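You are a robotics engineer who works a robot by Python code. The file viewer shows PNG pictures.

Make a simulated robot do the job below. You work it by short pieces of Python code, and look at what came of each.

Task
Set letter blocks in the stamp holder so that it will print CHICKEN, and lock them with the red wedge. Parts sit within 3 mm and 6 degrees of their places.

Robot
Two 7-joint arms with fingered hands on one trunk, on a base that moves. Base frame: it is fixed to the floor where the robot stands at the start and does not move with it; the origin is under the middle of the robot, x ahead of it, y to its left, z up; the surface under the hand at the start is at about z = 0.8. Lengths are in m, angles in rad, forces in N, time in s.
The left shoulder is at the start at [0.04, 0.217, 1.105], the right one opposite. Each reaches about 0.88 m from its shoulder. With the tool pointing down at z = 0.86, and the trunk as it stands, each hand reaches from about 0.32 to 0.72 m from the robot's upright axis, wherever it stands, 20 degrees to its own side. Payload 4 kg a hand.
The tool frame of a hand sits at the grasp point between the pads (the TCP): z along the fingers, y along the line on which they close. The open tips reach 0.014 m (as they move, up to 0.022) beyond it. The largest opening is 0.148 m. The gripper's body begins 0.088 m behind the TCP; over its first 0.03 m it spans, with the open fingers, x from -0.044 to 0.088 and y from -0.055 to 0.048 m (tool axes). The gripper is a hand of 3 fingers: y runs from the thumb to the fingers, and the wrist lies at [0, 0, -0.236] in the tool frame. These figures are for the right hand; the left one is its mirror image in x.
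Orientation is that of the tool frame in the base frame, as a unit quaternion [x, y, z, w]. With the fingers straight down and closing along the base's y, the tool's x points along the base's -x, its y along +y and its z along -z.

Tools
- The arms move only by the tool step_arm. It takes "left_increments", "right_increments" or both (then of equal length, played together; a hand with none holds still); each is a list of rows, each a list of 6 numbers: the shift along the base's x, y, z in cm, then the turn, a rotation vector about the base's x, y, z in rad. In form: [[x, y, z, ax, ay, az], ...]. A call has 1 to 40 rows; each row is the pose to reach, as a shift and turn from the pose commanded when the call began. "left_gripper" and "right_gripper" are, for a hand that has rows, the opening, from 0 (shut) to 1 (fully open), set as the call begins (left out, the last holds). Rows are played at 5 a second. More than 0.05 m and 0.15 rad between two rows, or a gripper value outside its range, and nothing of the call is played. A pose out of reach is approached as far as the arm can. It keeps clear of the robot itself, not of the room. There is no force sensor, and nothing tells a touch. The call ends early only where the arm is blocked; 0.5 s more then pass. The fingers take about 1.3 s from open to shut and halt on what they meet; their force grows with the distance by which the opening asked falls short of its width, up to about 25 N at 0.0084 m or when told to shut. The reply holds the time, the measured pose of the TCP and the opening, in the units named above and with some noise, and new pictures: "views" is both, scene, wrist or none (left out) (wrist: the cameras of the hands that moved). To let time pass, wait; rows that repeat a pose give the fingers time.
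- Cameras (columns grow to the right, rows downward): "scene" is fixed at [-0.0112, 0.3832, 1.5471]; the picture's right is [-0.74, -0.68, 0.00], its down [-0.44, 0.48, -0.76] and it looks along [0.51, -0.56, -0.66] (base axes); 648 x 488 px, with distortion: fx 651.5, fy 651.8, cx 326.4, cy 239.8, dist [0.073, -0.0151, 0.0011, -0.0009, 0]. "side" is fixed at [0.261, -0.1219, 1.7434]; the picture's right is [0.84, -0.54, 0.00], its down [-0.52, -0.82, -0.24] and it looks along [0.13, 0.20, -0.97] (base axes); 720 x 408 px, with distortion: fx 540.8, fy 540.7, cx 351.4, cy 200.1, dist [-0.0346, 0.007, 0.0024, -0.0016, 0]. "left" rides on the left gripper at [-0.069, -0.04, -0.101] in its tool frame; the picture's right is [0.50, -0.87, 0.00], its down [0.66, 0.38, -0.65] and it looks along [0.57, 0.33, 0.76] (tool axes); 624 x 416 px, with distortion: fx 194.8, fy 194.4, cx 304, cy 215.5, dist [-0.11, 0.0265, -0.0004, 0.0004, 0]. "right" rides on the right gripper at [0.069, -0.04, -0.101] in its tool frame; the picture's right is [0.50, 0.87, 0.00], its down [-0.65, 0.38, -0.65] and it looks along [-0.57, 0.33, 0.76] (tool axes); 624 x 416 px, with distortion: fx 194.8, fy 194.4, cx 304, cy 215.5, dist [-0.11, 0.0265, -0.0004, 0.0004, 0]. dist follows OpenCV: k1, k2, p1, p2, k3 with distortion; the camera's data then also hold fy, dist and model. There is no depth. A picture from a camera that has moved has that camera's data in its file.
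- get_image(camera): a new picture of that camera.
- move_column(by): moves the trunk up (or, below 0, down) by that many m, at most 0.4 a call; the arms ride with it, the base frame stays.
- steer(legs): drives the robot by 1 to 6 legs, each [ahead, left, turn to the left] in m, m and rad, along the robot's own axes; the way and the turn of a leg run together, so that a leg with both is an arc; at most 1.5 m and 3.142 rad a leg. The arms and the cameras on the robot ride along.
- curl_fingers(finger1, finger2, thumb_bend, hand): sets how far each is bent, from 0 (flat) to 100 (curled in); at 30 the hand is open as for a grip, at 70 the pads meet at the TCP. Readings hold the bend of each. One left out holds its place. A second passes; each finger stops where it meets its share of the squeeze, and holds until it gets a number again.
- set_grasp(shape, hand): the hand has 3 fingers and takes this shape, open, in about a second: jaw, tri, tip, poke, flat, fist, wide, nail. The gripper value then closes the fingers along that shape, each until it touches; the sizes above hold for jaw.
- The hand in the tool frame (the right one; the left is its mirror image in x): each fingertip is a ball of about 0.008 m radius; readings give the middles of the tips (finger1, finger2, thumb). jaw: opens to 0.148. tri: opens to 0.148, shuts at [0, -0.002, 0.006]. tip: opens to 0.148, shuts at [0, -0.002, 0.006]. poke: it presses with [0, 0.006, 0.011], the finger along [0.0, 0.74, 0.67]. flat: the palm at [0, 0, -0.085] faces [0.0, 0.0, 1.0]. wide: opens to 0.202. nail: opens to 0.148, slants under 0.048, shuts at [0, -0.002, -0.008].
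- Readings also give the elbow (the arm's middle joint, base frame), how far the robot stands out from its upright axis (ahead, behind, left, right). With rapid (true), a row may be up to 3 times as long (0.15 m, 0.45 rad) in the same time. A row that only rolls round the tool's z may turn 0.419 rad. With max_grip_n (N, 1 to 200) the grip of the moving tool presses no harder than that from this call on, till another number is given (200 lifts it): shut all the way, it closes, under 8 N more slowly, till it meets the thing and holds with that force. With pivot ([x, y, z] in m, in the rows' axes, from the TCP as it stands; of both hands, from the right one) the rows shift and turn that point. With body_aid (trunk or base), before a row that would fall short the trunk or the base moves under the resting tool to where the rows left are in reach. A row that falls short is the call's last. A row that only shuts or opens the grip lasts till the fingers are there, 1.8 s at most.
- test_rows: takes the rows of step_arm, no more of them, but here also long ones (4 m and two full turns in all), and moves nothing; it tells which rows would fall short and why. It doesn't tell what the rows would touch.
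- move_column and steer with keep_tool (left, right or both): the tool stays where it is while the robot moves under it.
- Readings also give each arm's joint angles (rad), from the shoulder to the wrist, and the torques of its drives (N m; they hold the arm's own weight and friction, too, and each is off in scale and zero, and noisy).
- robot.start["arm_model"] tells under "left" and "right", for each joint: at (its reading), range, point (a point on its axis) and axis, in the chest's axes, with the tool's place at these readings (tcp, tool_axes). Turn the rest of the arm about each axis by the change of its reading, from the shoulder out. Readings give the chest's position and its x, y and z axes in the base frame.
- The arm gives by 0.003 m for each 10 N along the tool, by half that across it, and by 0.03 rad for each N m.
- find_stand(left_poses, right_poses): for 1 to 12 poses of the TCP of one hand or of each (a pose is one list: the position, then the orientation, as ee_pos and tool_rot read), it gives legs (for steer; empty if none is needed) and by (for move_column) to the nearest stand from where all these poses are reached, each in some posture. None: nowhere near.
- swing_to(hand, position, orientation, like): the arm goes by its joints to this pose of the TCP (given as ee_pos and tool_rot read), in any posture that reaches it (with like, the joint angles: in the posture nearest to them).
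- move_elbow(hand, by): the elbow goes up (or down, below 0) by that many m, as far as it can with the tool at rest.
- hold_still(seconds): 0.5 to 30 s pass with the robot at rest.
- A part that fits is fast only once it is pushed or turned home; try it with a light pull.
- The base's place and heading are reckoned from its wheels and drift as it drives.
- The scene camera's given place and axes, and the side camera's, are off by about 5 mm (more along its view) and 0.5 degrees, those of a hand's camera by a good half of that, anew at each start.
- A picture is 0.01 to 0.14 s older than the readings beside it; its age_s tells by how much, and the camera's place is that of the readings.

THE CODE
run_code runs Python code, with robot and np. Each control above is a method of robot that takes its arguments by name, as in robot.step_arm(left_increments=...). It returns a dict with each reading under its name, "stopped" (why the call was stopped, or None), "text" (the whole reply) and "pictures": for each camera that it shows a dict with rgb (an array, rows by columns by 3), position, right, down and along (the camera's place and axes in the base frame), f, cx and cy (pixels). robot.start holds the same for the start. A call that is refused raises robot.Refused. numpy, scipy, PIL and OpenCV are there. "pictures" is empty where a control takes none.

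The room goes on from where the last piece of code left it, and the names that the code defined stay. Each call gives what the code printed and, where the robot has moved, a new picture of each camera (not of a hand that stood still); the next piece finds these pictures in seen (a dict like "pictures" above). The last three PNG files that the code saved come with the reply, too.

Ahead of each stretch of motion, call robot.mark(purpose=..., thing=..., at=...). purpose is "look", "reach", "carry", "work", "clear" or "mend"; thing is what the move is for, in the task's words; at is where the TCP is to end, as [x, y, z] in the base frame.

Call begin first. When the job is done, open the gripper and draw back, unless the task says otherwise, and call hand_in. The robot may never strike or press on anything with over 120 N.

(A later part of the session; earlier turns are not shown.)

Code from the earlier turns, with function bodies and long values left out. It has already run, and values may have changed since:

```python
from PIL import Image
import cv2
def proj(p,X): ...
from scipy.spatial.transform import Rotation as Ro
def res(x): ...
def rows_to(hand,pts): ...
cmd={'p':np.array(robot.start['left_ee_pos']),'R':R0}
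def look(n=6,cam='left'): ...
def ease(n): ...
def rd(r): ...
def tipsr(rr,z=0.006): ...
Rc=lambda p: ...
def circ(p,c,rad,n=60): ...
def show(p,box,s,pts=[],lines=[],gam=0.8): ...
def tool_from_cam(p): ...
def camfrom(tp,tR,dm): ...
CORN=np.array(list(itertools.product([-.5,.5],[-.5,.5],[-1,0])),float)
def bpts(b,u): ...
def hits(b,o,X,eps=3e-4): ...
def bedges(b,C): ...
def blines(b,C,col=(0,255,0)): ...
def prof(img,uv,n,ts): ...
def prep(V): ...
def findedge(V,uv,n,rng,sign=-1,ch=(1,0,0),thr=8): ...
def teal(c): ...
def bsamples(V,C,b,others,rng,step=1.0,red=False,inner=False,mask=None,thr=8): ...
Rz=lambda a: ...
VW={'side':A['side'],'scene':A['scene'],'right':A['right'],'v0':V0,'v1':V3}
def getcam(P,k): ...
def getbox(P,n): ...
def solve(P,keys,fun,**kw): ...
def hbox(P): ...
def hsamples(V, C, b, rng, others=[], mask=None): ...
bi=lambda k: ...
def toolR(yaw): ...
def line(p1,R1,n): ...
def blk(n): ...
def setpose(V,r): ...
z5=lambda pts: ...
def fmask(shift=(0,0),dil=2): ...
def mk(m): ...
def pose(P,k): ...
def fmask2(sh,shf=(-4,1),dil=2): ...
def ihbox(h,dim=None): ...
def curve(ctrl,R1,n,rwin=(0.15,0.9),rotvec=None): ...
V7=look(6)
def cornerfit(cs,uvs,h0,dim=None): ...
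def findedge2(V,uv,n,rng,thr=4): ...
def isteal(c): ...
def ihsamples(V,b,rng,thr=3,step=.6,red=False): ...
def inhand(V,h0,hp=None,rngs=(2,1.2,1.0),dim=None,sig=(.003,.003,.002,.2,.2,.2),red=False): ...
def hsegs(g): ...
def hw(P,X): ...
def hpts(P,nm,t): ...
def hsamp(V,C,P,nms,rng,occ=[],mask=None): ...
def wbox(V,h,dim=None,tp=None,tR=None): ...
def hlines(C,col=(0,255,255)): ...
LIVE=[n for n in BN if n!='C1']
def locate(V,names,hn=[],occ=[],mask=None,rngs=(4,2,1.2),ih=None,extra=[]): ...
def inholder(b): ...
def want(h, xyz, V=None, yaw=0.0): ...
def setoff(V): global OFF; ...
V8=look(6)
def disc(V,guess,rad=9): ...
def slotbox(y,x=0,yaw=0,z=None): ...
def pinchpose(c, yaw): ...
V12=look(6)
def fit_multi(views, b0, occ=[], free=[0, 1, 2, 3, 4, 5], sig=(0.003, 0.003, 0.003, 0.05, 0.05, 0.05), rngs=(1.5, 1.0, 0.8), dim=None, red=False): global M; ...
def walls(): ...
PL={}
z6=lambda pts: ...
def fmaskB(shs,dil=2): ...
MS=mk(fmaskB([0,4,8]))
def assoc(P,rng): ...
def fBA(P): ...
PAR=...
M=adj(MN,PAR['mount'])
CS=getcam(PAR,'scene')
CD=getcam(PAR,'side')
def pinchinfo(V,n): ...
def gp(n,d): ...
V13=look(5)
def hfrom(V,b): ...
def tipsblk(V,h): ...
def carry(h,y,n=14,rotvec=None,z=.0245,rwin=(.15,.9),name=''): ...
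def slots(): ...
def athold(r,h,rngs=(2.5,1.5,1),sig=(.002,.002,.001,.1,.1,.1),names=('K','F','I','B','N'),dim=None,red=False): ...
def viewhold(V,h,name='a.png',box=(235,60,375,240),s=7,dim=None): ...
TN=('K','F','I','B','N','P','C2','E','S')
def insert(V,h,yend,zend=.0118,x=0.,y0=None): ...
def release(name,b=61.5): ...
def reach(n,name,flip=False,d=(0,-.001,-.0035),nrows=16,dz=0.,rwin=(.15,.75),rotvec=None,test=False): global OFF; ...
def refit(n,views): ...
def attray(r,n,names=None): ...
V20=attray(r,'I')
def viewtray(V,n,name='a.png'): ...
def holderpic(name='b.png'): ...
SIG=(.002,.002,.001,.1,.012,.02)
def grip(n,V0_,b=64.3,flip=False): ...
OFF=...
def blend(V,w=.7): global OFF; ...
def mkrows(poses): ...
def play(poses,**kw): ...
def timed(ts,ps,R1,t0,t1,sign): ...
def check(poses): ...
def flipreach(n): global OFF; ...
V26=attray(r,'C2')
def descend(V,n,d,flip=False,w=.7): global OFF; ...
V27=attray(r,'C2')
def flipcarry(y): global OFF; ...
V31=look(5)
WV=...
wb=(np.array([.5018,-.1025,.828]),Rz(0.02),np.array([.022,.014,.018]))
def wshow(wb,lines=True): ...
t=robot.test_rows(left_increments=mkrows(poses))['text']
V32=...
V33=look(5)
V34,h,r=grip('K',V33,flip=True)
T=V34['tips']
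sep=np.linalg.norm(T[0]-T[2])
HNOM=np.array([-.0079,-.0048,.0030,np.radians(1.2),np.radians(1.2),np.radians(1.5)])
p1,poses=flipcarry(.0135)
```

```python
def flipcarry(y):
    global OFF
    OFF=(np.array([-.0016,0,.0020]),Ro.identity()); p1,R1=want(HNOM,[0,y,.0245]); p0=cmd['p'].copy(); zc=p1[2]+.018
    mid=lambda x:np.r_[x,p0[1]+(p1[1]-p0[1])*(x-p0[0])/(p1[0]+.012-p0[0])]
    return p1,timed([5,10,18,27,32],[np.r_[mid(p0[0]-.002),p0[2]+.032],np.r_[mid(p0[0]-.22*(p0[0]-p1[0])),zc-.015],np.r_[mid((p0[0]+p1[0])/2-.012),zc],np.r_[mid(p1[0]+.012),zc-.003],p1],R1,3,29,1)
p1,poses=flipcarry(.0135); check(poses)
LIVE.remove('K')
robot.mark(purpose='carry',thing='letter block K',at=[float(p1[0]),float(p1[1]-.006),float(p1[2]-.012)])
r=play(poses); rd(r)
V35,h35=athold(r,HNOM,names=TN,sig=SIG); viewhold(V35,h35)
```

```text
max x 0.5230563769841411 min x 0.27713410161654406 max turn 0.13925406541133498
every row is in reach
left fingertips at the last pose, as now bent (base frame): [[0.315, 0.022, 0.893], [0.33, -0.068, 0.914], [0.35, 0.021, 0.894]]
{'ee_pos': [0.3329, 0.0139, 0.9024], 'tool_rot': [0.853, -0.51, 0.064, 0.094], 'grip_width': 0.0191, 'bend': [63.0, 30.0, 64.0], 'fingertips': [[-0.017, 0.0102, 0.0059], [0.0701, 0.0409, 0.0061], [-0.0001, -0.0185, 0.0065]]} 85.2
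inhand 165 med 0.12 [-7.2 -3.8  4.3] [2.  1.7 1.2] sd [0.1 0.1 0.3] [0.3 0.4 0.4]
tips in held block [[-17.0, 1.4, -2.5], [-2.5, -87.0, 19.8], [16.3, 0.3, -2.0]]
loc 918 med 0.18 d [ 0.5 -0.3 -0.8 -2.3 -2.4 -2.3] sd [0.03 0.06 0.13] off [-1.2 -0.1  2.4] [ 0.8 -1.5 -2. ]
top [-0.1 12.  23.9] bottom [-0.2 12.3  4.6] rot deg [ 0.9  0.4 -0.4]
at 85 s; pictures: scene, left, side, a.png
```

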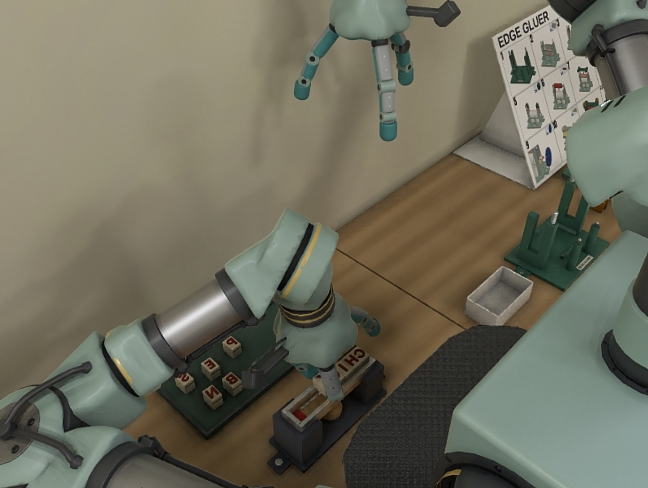

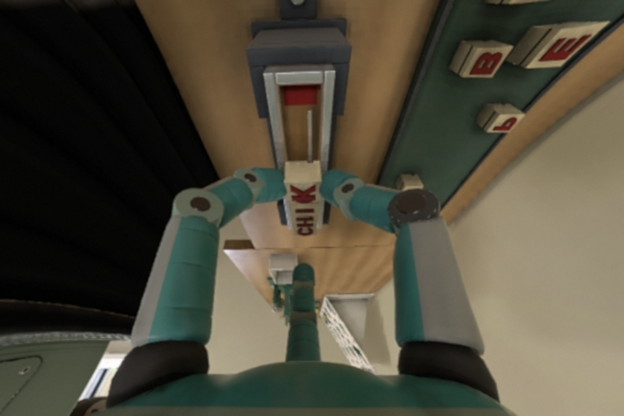

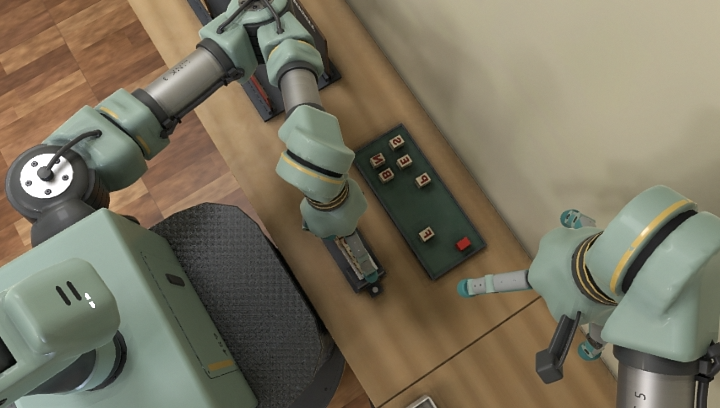

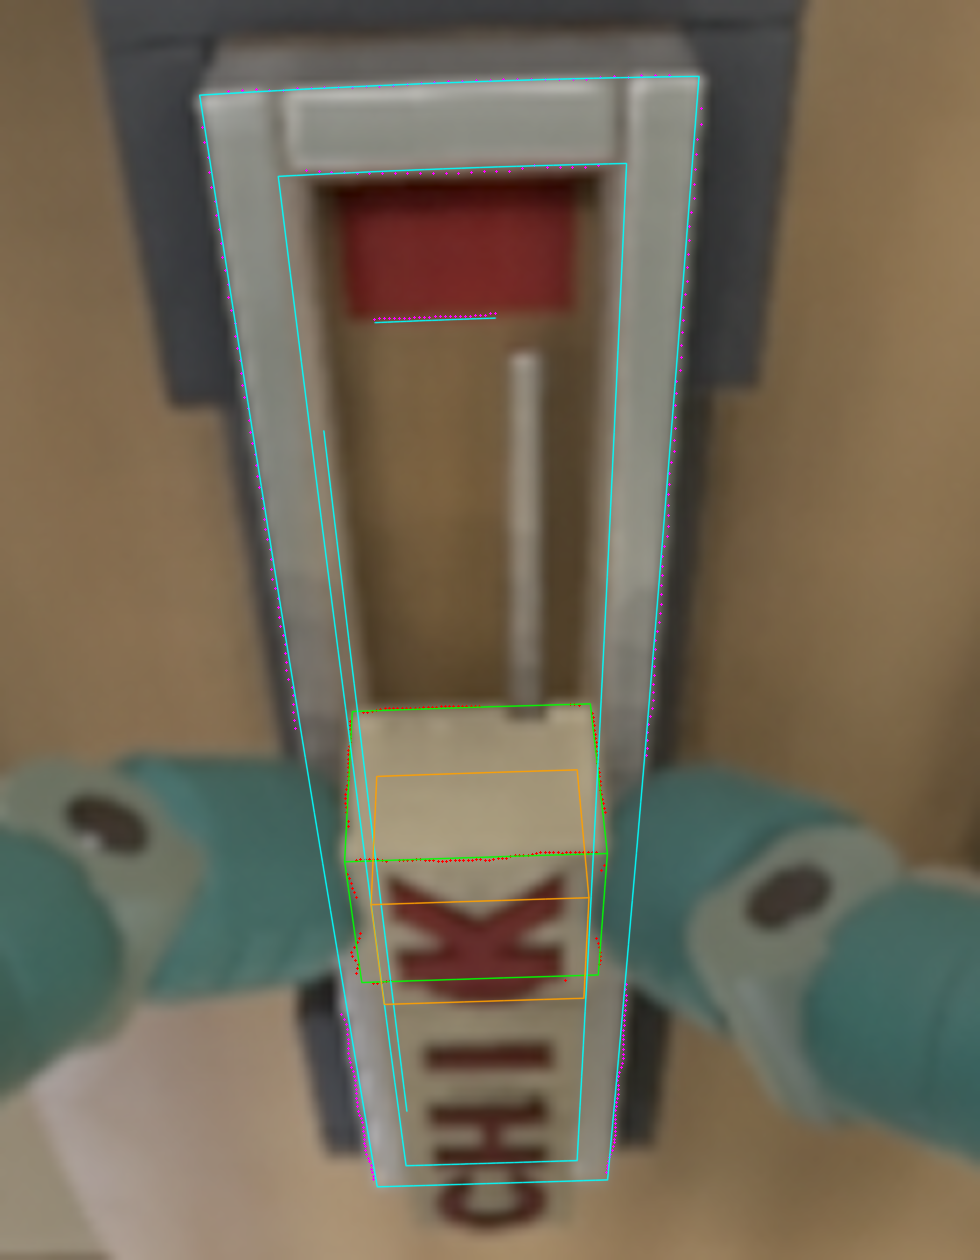

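```python
blend(V35); hI=h35.copy(); hI[4]*=.7
r=insert(V35,hI,.0072,zend=.0118); rd(r)
V36,h36=athold(r,h35,names=TN,sig=SIG); viewhold(V36,h36)
```

```text
{'ee_pos': [0.3331, 0.009, 0.8904], 'tool_rot': [0.854, -0.506, 0.067, 0.101], 'grip_width': 0.0202, 'bend': [63.0, 30.0, 64.0], 'fingertips': [[-0.017, 0.0102, 0.0059], [0.0701, 0.0409, 0.0061], [0.0002, -0.0205, 0.0072]]} 87.2
inhand 178 med 0.23 [-7.6 -4.6  5.1] [0.1 2.8 4. ] sd [0.1 0.1 0.3] [0.3 0.4 0.4]
tips in held block [[-17.4, 1.8, -1.7], [-7.6, -87.9, 17.7], [17.7, -0.5, -1.4]]
loc 959 med 0.18 d [ 0.4  0.2 -0.4 -1.7 -4.  -1.9] sd [0.03 0.05 0.11] off [-1.1  0.1  2.8] [ 0.8 -1.9 -0.3]
top [ 0.5  8.  11.1] bottom [-0.   7.3 -8.1] rot deg [-1.9  1.6  2.8]
at 87 s; pictures: scene, left, side, a.png
```

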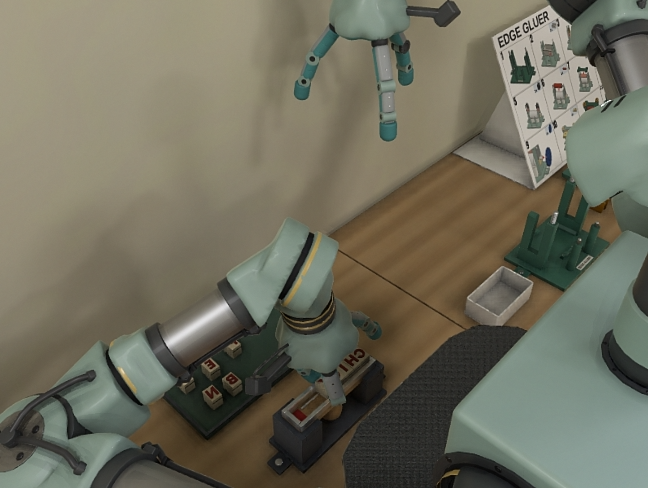

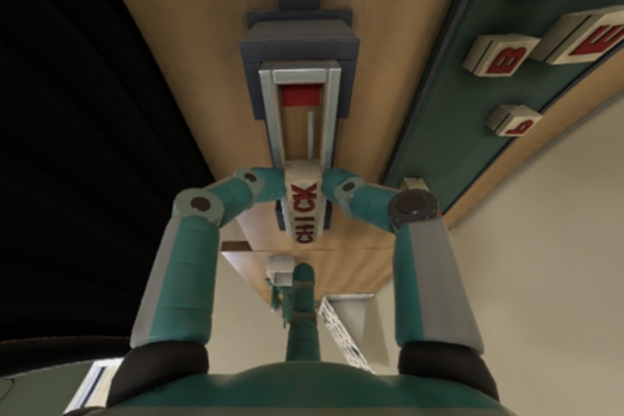

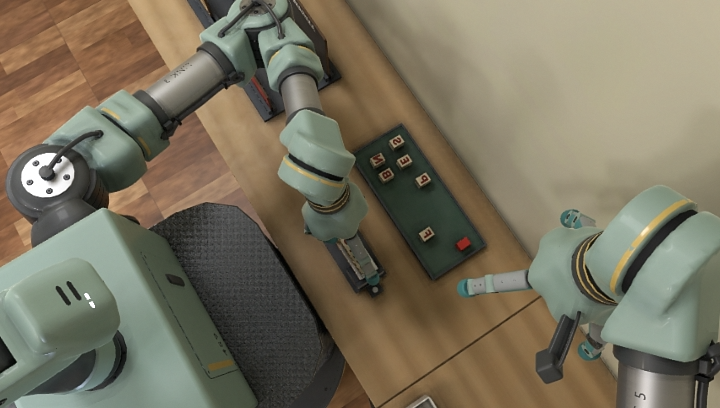

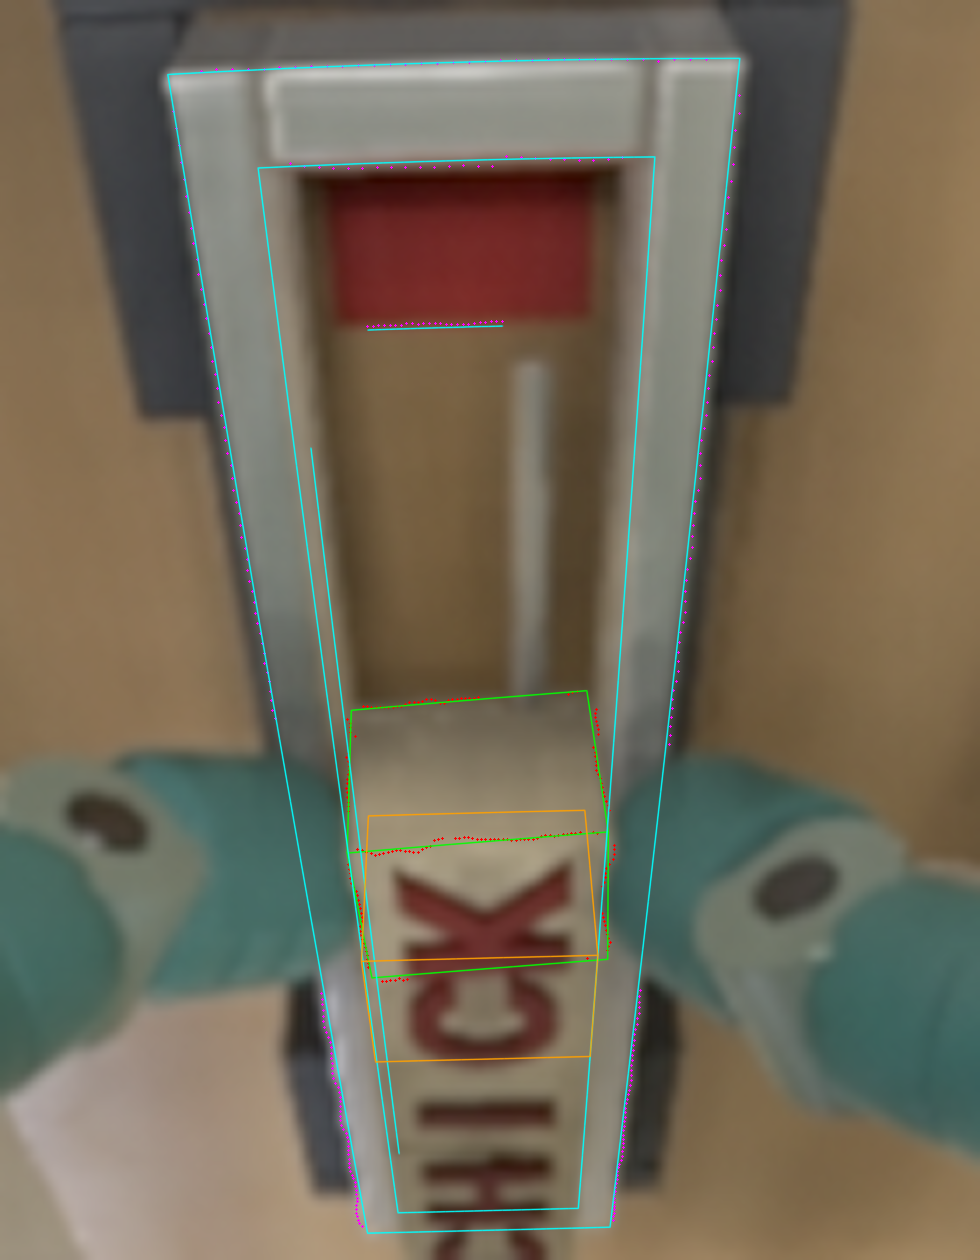

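```python
r=release('letter block K',60.4)
V37=look(5); Image.fromarray(show(V37,(255,130,355,260),6,gam=.9)).save('c.png')
PL['C2']=slotbox(-.0080,z=.0106); PL['K']=slotbox(.0088,z=.0106)
poses=reach('E','',d=(.003,.0005,-.003),nrows=15,dz=.017,test=True); check(poses)
r=reach('E','letter block E',d=(.003,.0005,-.003),nrows=15,dz=.017); rd(r)
V38=look(6); setpose(V38,r); locate(V38,LIVE,mask=MS); pinchinfo(V38,'E'); viewtray(V38,'E'); S38,D38=holderpic()
```

```text
{'ee_pos': [0.3329, 0.0089, 0.89], 'tool_rot': [0.854, -0.506, 0.067, 0.101], 'grip_width': 0.0331, 'bend': [59.0, 30.0, 60.0], 'fingertips': [[-0.0239, 0.0142, 0.0067], [0.0701, 0.0409, 0.0061], [0.0004, -0.0279, 0.0057]]} 88.6
max x 0.5644095845339072 min x 0.2770036974801523 max turn 0.005894276514805141
every row is in reach
left fingertips at the last pose, as now bent (base frame): [[0.479, 0.079, 0.842], [0.499, -0.015, 0.863], [0.526, 0.077, 0.843]]
{'ee_pos': [0.5021, 0.0673, 0.8514], 'tool_rot': [0.851, -0.515, 0.05, 0.091], 'grip_width': 0.031, 'bend': [60.0, 30.0, 61.0], 'fingertips': [[-0.0224, 0.013, 0.0058], [0.0701, 0.0409, 0.0061], [-0.0002, -0.0262, 0.006]]} 92.1
loc 585 med 0.14 d [-0.4 -1.1  0.7  0.8 -0.   1.3] sd [0.04 0.05 0.08] off [-2.  -0.2  2.7] [2.2 2.  4. ]
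tips in block frame [[-19.9, 2.8, 14.4], [2.7, -89.2, 33.5], [25.2, 3.3, 14.2]]
at 92 s; pictures: scene, left, side, c.png, a.png, b.png
```

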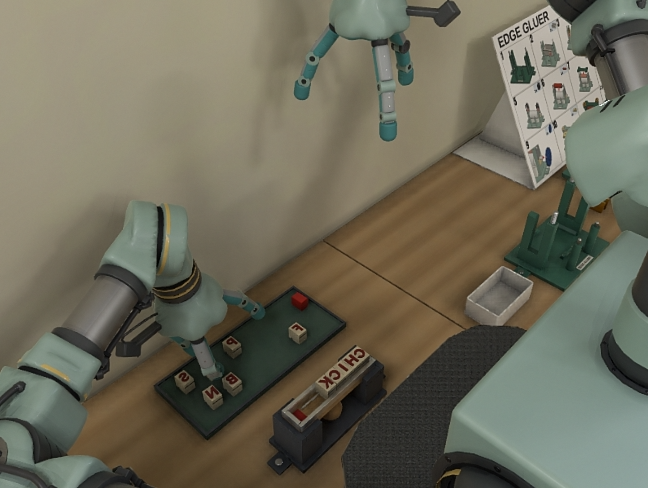

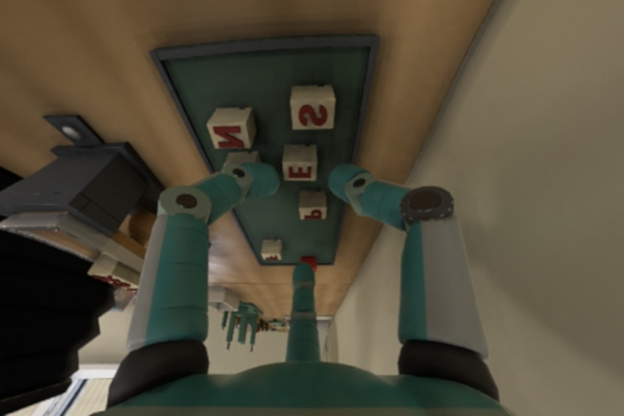

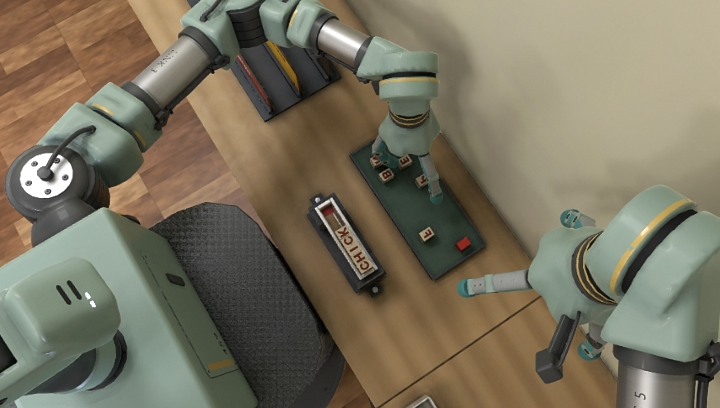

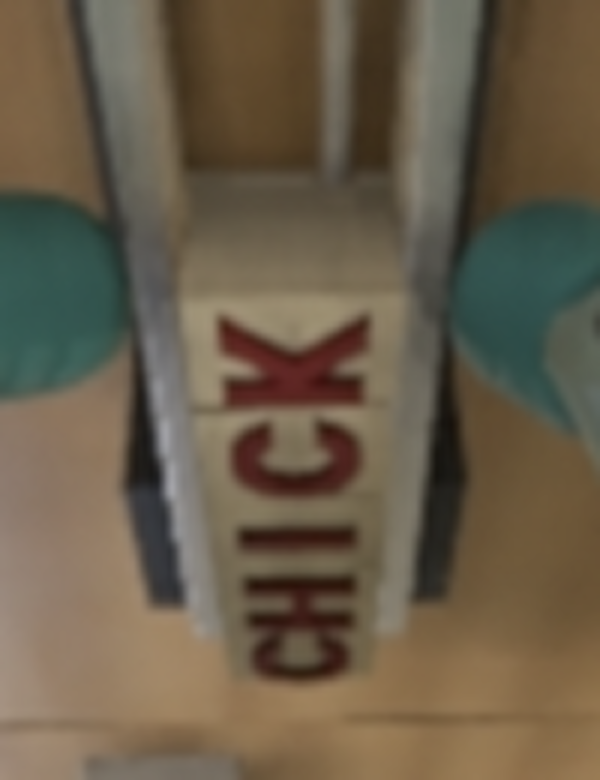

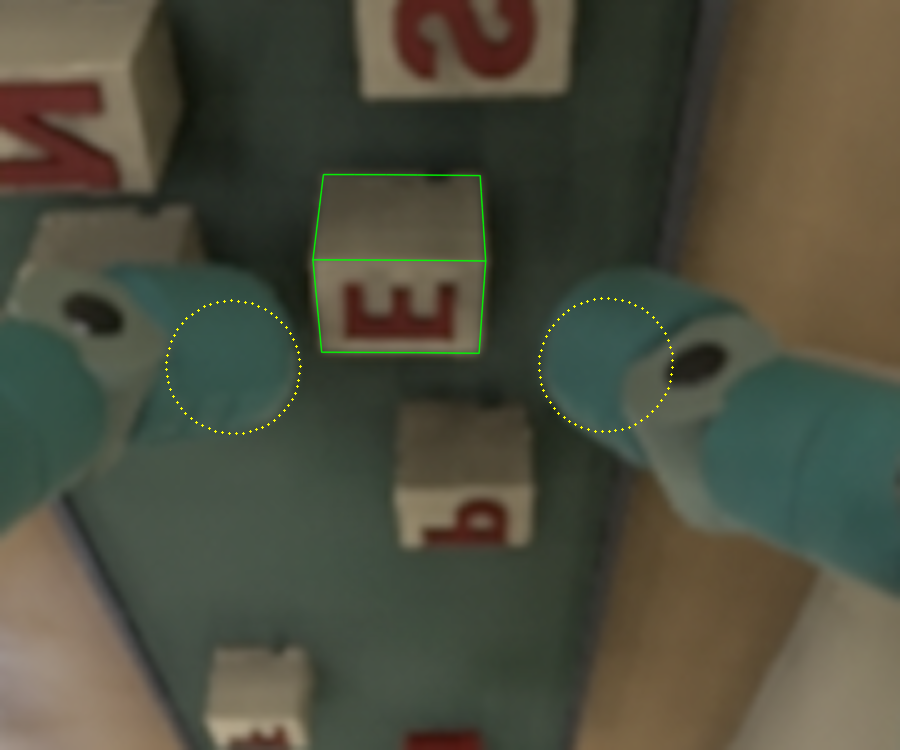

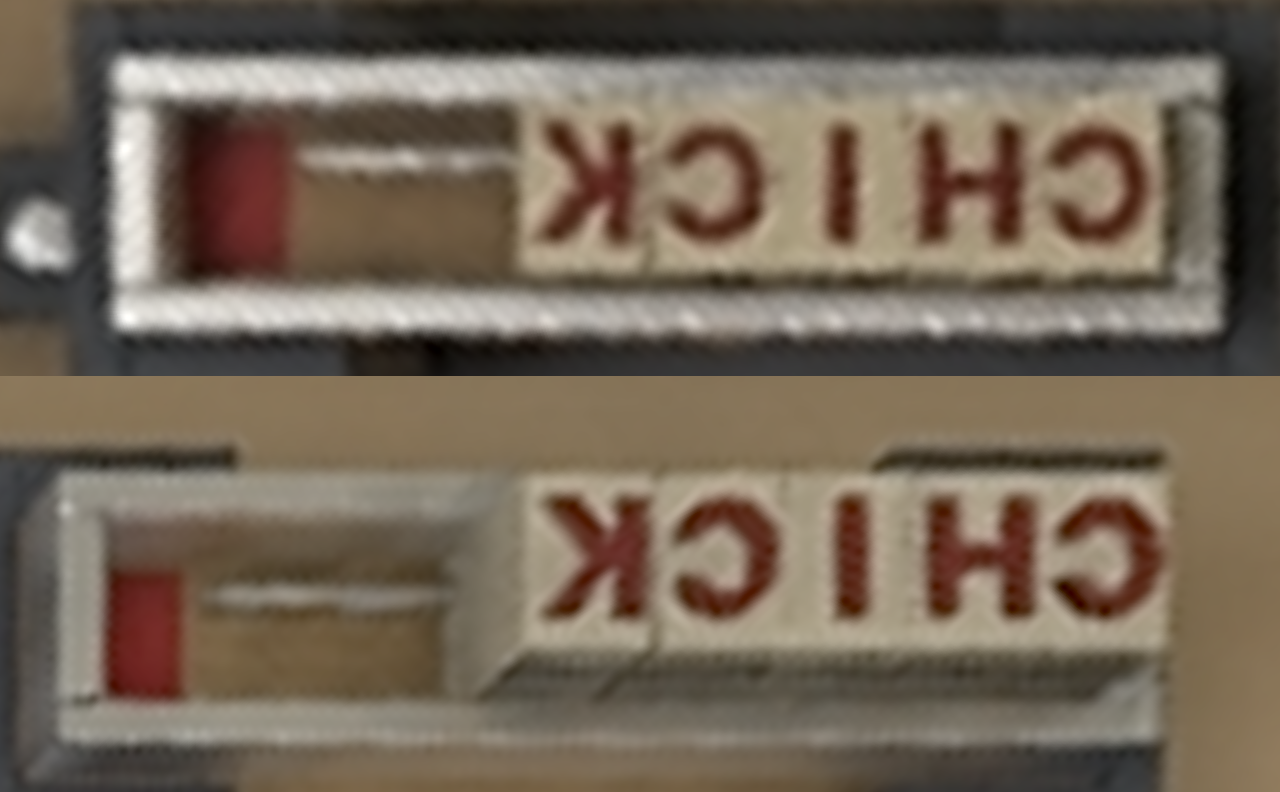

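```python
r=descend(V38,'E',[.003,.0,-.0036],w=.9); rd(r)
V39=look(5); setpose(V39,r); locate(V39,['S','N','P','F'],mask=MS); pinchinfo(V39,'E')
Image.fromarray(show(V39,(200,110,400,260),5,lines=blines(getbox(PAR,'E'),V39['C'])+blines(getbox(PAR,'B'),V39['C']))).save('a.png')
V40,h,r=grip('E',V39)
T=V40['tips']; sep=np.linalg.norm(T[0]-T[2]); print(sep)
Image.fromarray(show(V40,(250,130,360,230),8,lines=blines(ihbox(h),M),pts=[(V40['Q'],(255,0,0))])).save('b.png')
```

```text
{'ee_pos': [0.503, 0.0652, 0.8323], 'tool_rot': [0.851, -0.515, 0.05, 0.091], 'grip_width': 0.0309, 'bend': [60.0, 30.0, 61.0], 'fingertips': [[-0.0224, 0.013, 0.0058], [0.0701, 0.0409, 0.0061], [-0.0002, -0.0262, 0.006]]} 93.5
loc 411 med 0.15 d [-0.3  0.4  1.3  0.5  0.3  1.5] sd [0.03 0.04 0.07] off [-1.4  0.2  2. ] [3.1 1.3 7.2]
tips in block frame [[-18.9, 2.3, -4.1], [3.6, -89.7, 14.9], [26.1, 2.8, -4.4]]
{'ee_pos': [0.5029, 0.0653, 0.8323], 'tool_rot': [0.851, -0.515, 0.05, 0.091], 'grip_width': 0.0199, 'bend': [63.0, 30.0, 64.0], 'fingertips': [[-0.0165, 0.0108, 0.0076], [0.0701, 0.0409, 0.0061], [-0.0004, -0.0191, 0.0059]]} 94.8
inhand 114 med 0.12 [-10.2  -0.1   0.2] [0.1 0.4 1.1] sd [0.2 0.2 0.3] [0.2 0.6 0.7]
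tips in held block [[-12.5, -1.3, -7.3], [2.9, -89.3, 13.2], [21.4, -0.6, -5.6]]
0.03400161760857857
at 95 s; pictures: scene, left, side, a.png, b.png
```

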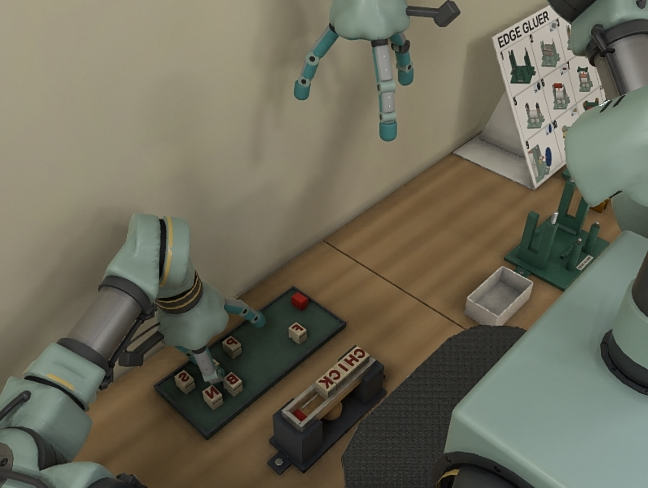

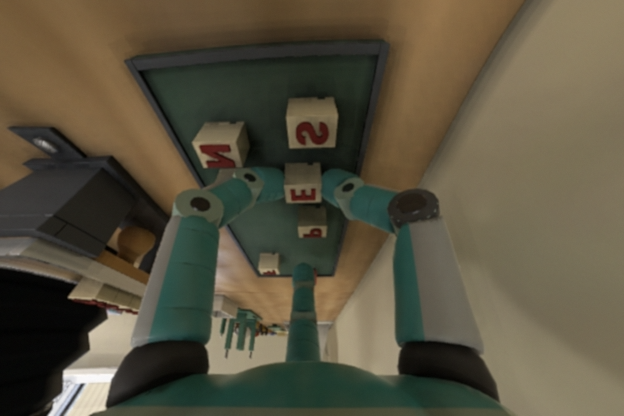

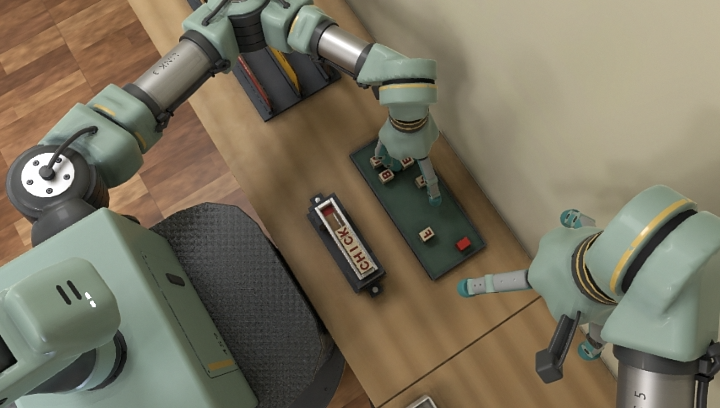

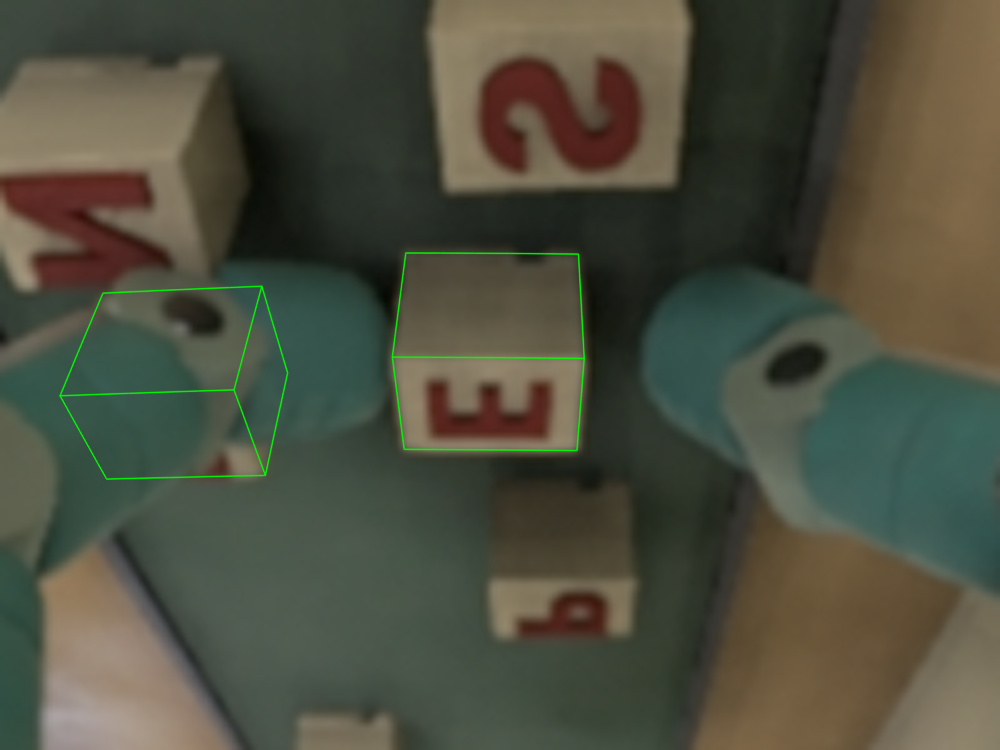

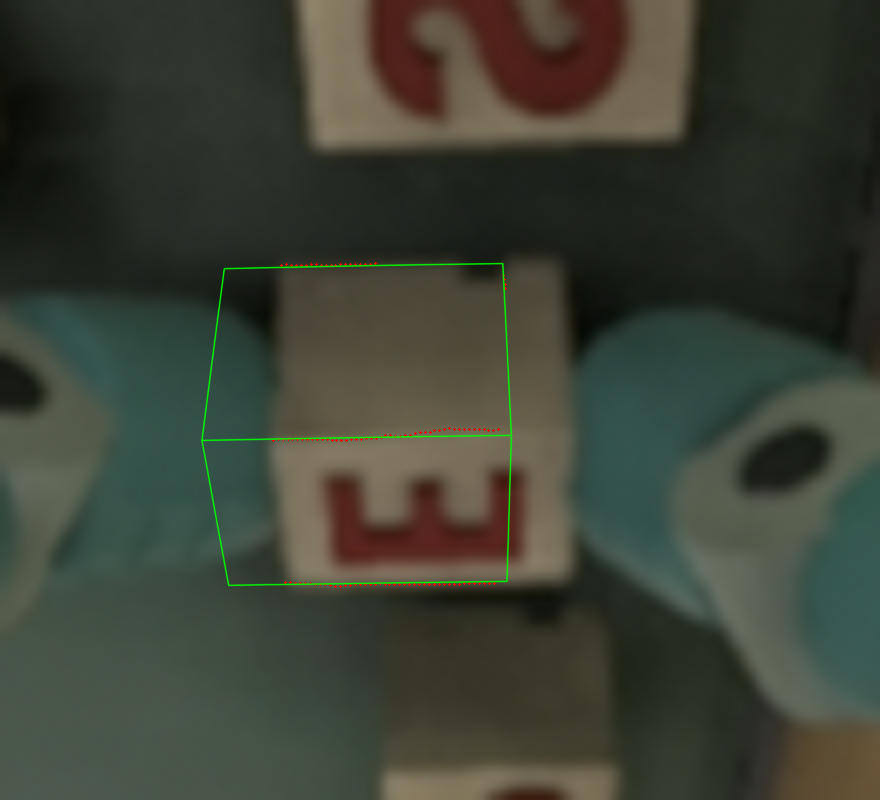

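```python
h=inhand(V40,np.array([-.0078,-.0042,.001,0,0,.02]),rngs=(3,2,1),sig=SIG); tipsblk(V40,h)
LIVE.remove('E'); OFF=(np.array([-.0016,0,.0020]),Ro.identity())
hc=h.copy(); hc[3:]=np.radians([1.2,1.2,1.5])
r=carry(hc,.0295,n=14,name='letter block E'); rd(r)
D41=look(6,'side'); S41=look(6,'scene')
TN=('F','N','P','S')
V41,h41=athold(r,h,names=TN,sig=SIG); viewhold(V41,h41)
V41['mask']=MS; refit('B',[(V41,V41['C']),(D41,CD)]); refit('N',[(V41,V41['C']),(D41,CD)])
```

```text
inhand 227 med 0.21 [-7.8 -4.1  0.6] [-0.4  0.3  2.5] sd [0.1 0.1 0.2] [0.2 0.4 0.4]
tips in held block [[-17.3, -0.6, -7.0], [-4.0, -89.2, 12.7], [16.7, -0.8, -5.3]]
{'ee_pos': [0.3316, 0.0309, 0.8978], 'tool_rot': [0.853, -0.51, 0.064, 0.096], 'grip_width': 0.0195, 'bend': [63.0, 30.0, 64.0], 'fingertips': [[-0.0174, 0.01, 0.0058], [0.0701, 0.0409, 0.0061], [-0.0004, -0.0191, 0.0059]]} 98.2
inhand 209 med 0.14 [-7.4 -4.   0.8] [1.4 0.4 0.5] sd [0.1 0.1 0.2] [0.2 0.4 0.5]
tips in held block [[-17.1, 0.6, -5.3], [-1.0, -88.3, 15.6], [16.6, 0.2, -5.2]]
loc 645 med 0.13 d [ 1.4 -0.9  0.4  2.5 -5.1 -2. ] sd [0.04 0.07 0.13] off [-2.2  0.5  1.4] [ 2.3 -2.2 -1.9]
top [-0.5 29.4 23.8] bottom [-0.1 29.5  4.5] rot deg [ 0.3 -1.  -1.1]
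n [269, 54] med 0.19 top [123.9  62.5 -42.2] bottom [123.9  62.5 -61.6] rot deg [ 0.  -0.   0.6]
B moved [-0.8 -0.3 12.3]
n [390, 50] med 0.23 top [126.7  94.4 -42.1] bottom [126.8  94.4 -61.4] rot deg [ 0.1 -0.1 -3.1]
N moved [-0.2 -0.   0.8]
at 98 s; pictures: scene, left, side, a.png
```

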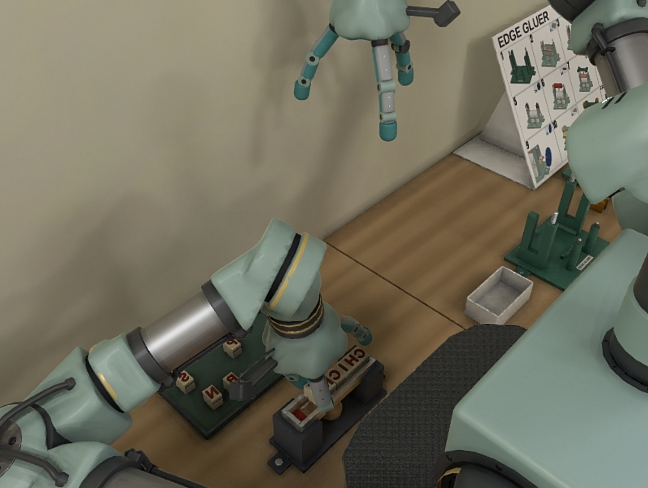

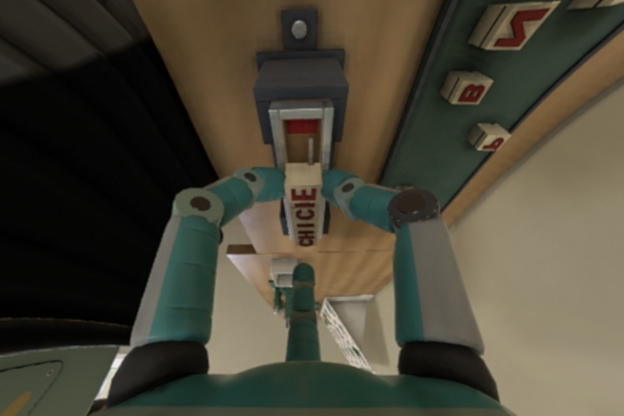

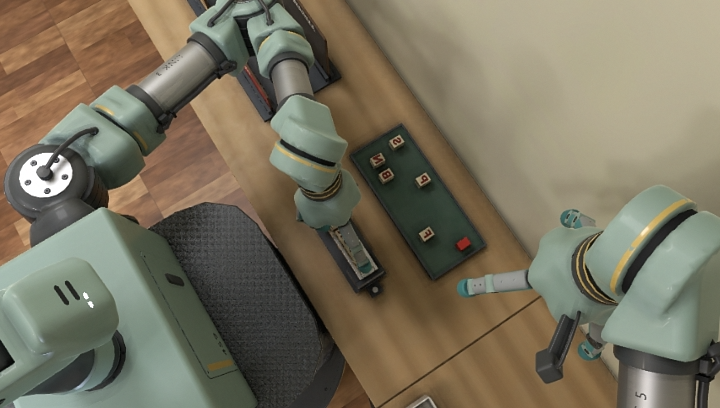

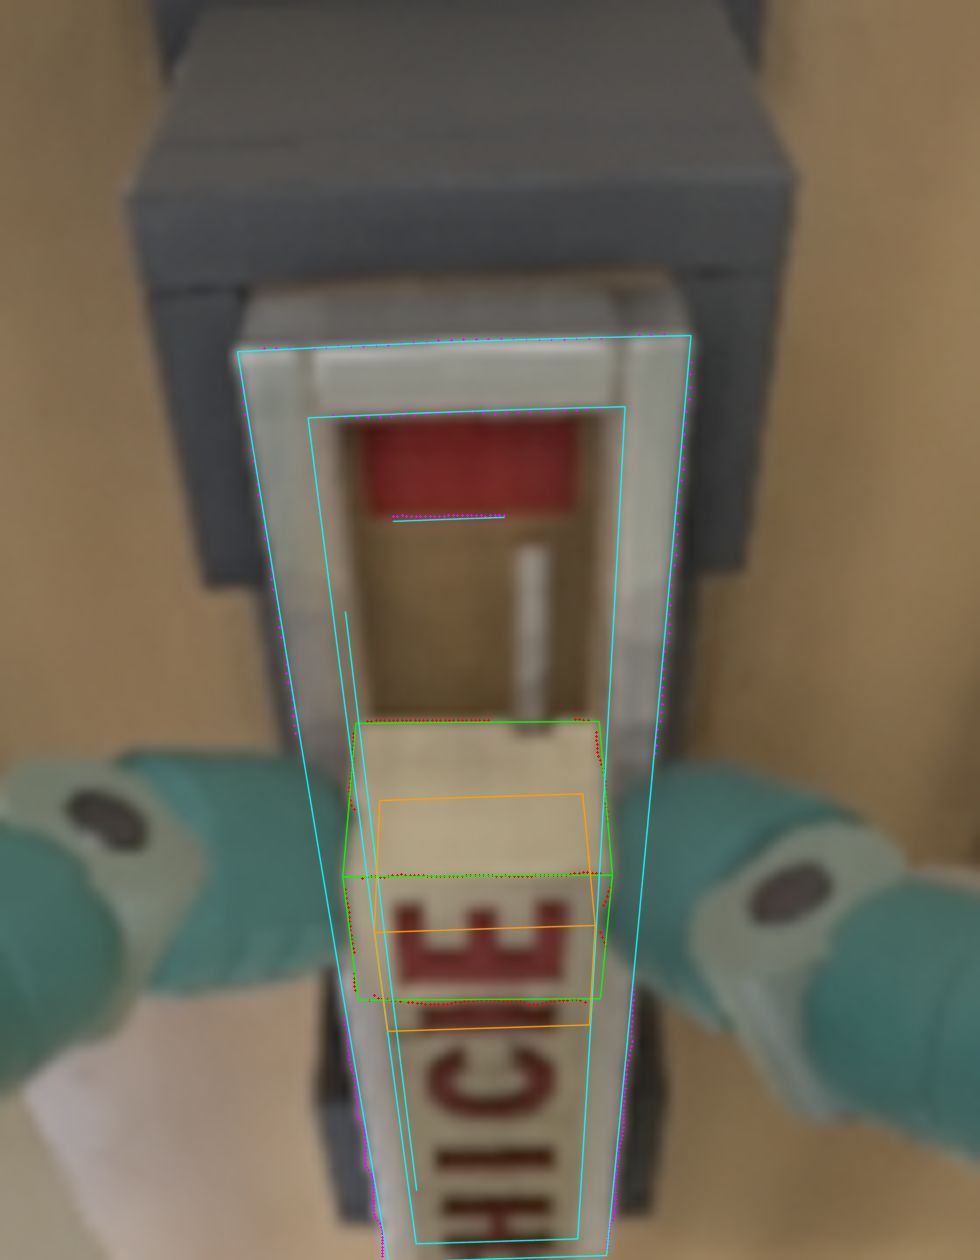

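```python
blend(V41)
r=insert(V41,h41,.0232,zend=.0137); rd(r)
V42,h42=athold(r,h41,names=TN+('B',),sig=SIG); viewhold(V42,h42)
```

```text
{'ee_pos': [0.3349, 0.0249, 0.8893], 'tool_rot': [0.858, -0.501, 0.059, 0.099], 'grip_width': 0.0196, 'bend': [63.0, 30.0, 63.0], 'fingertips': [[-0.0177, 0.0092, 0.0064], [0.0701, 0.0409, 0.0061], [-0.0004, -0.0191, 0.0059]]} 100.1
inhand 184 med 0.16 [-7.1 -3.4  1.7] [ 1.1 -0.2  0.1] sd [0.1 0.1 0.2] [0.2 0.4 0.4]
tips in held block [[-16.2, 1.7, -5.2], [0.2, -87.7, 15.9], [17.0, 1.0, -4.6]]
loc 795 med 0.14 d [-0.5 -0.7 -0.2 -0.7 -5.4 -0.3] sd [0.03 0.06 0.12] off [-1.1  0.7  2.6] [ 3.2 -4.6  0.1]
top [ 0.3 23.  14. ] bottom [ 0.6 22.9 -5.4] rot deg [-0.1 -0.8 -0.3]
at 100 s; pictures: scene, left, side, a.png
```

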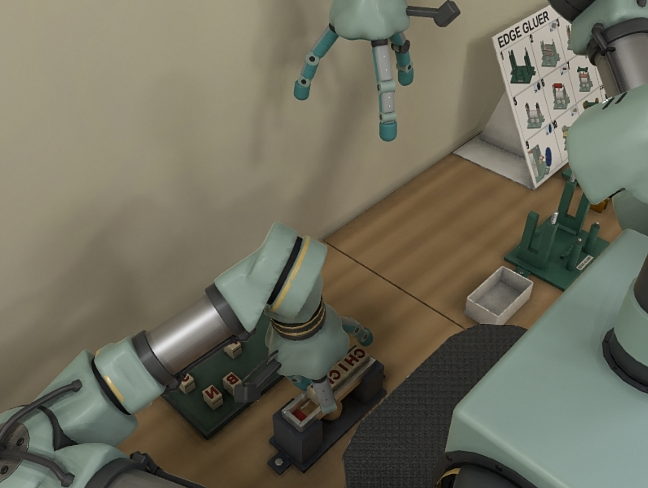

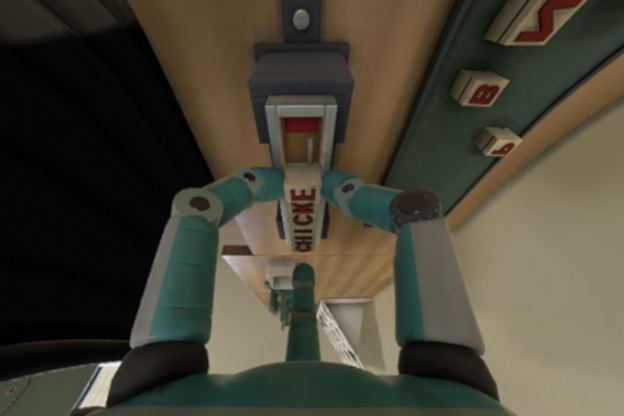

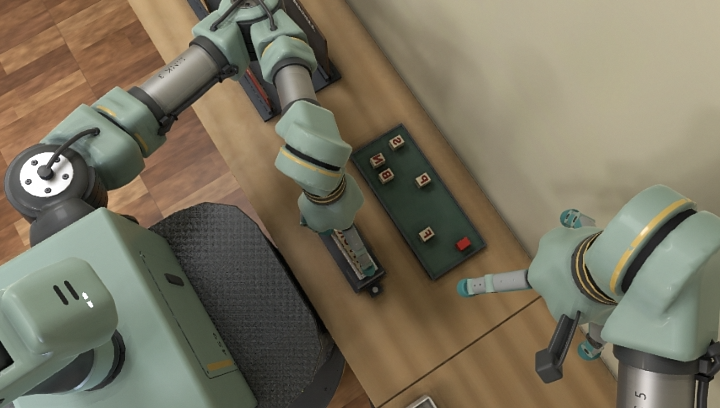

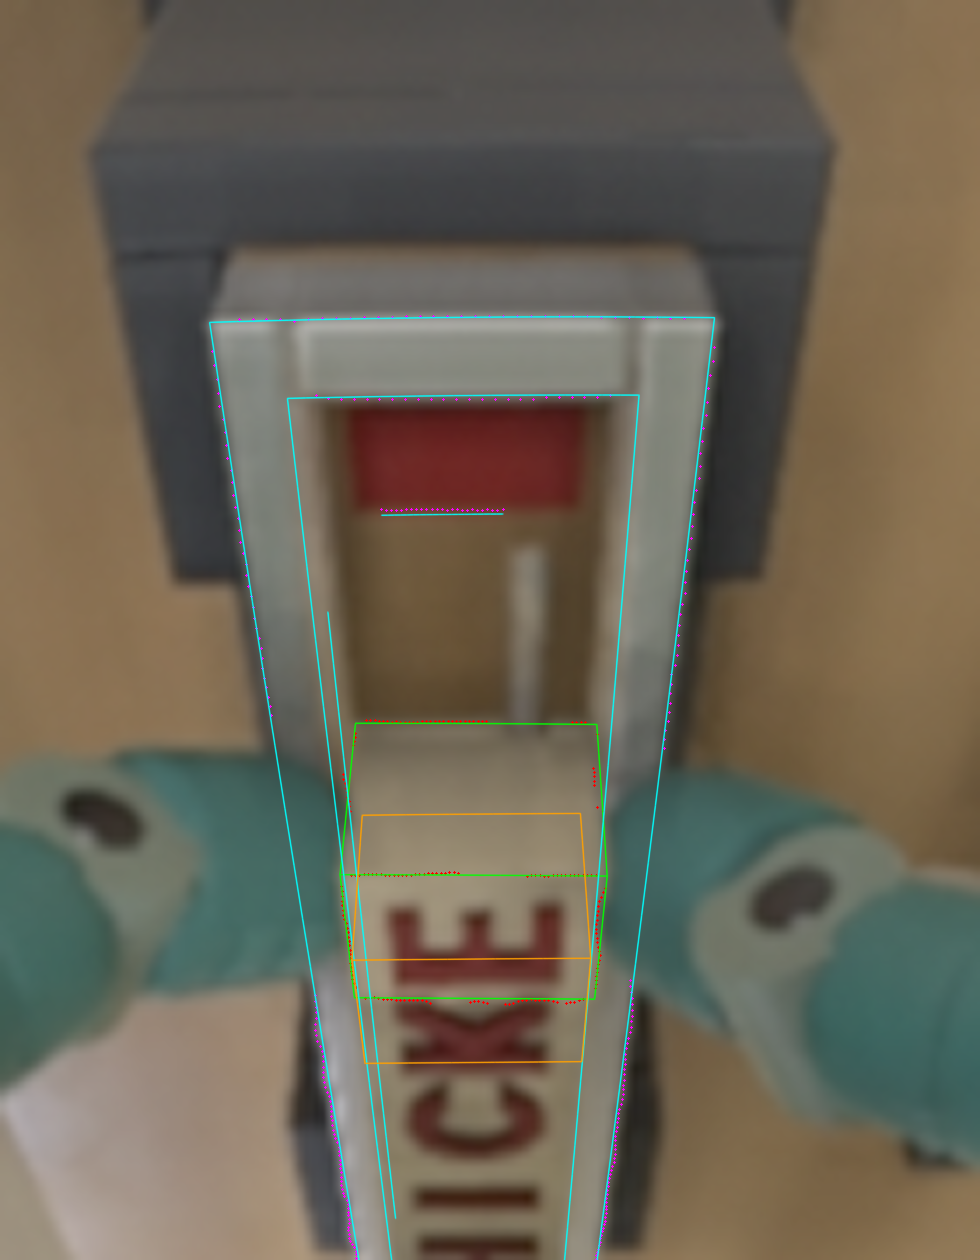

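```python
r=release('letter block E',60.4)
V43=look(5); Image.fromarray(show(V43,(255,110,355,270),6,gam=.9)).save('c.png')
PL['K']=slotbox(.0080,z=.0106); PL['E']=slotbox(.0248,z=.0106)
poses=reach('N','',d=(-.0015,-.001,-.0033),nrows=14,test=True); check(poses)
```

```text
{'ee_pos': [0.333, 0.0233, 0.8901], 'tool_rot': [0.857, -0.501, 0.06, 0.099], 'grip_width': 0.0262, 'bend': [62.0, 30.0, 61.0], 'fingertips': [[-0.0193, 0.0125, 0.0047], [0.0701, 0.0409, 0.0061], [-0.0002, -0.0247, 0.0062]]} 101.3
max x 0.5211756765520487 min x 0.2778929793521229 max turn 0.007396134998466519
every row is in reach
left fingertips at the last pose, as now bent (base frame): [[0.439, 0.104, 0.827], [0.454, 0.011, 0.846], [0.481, 0.102, 0.826]]
at 101 s; pictures: scene, left, side, c.png
```

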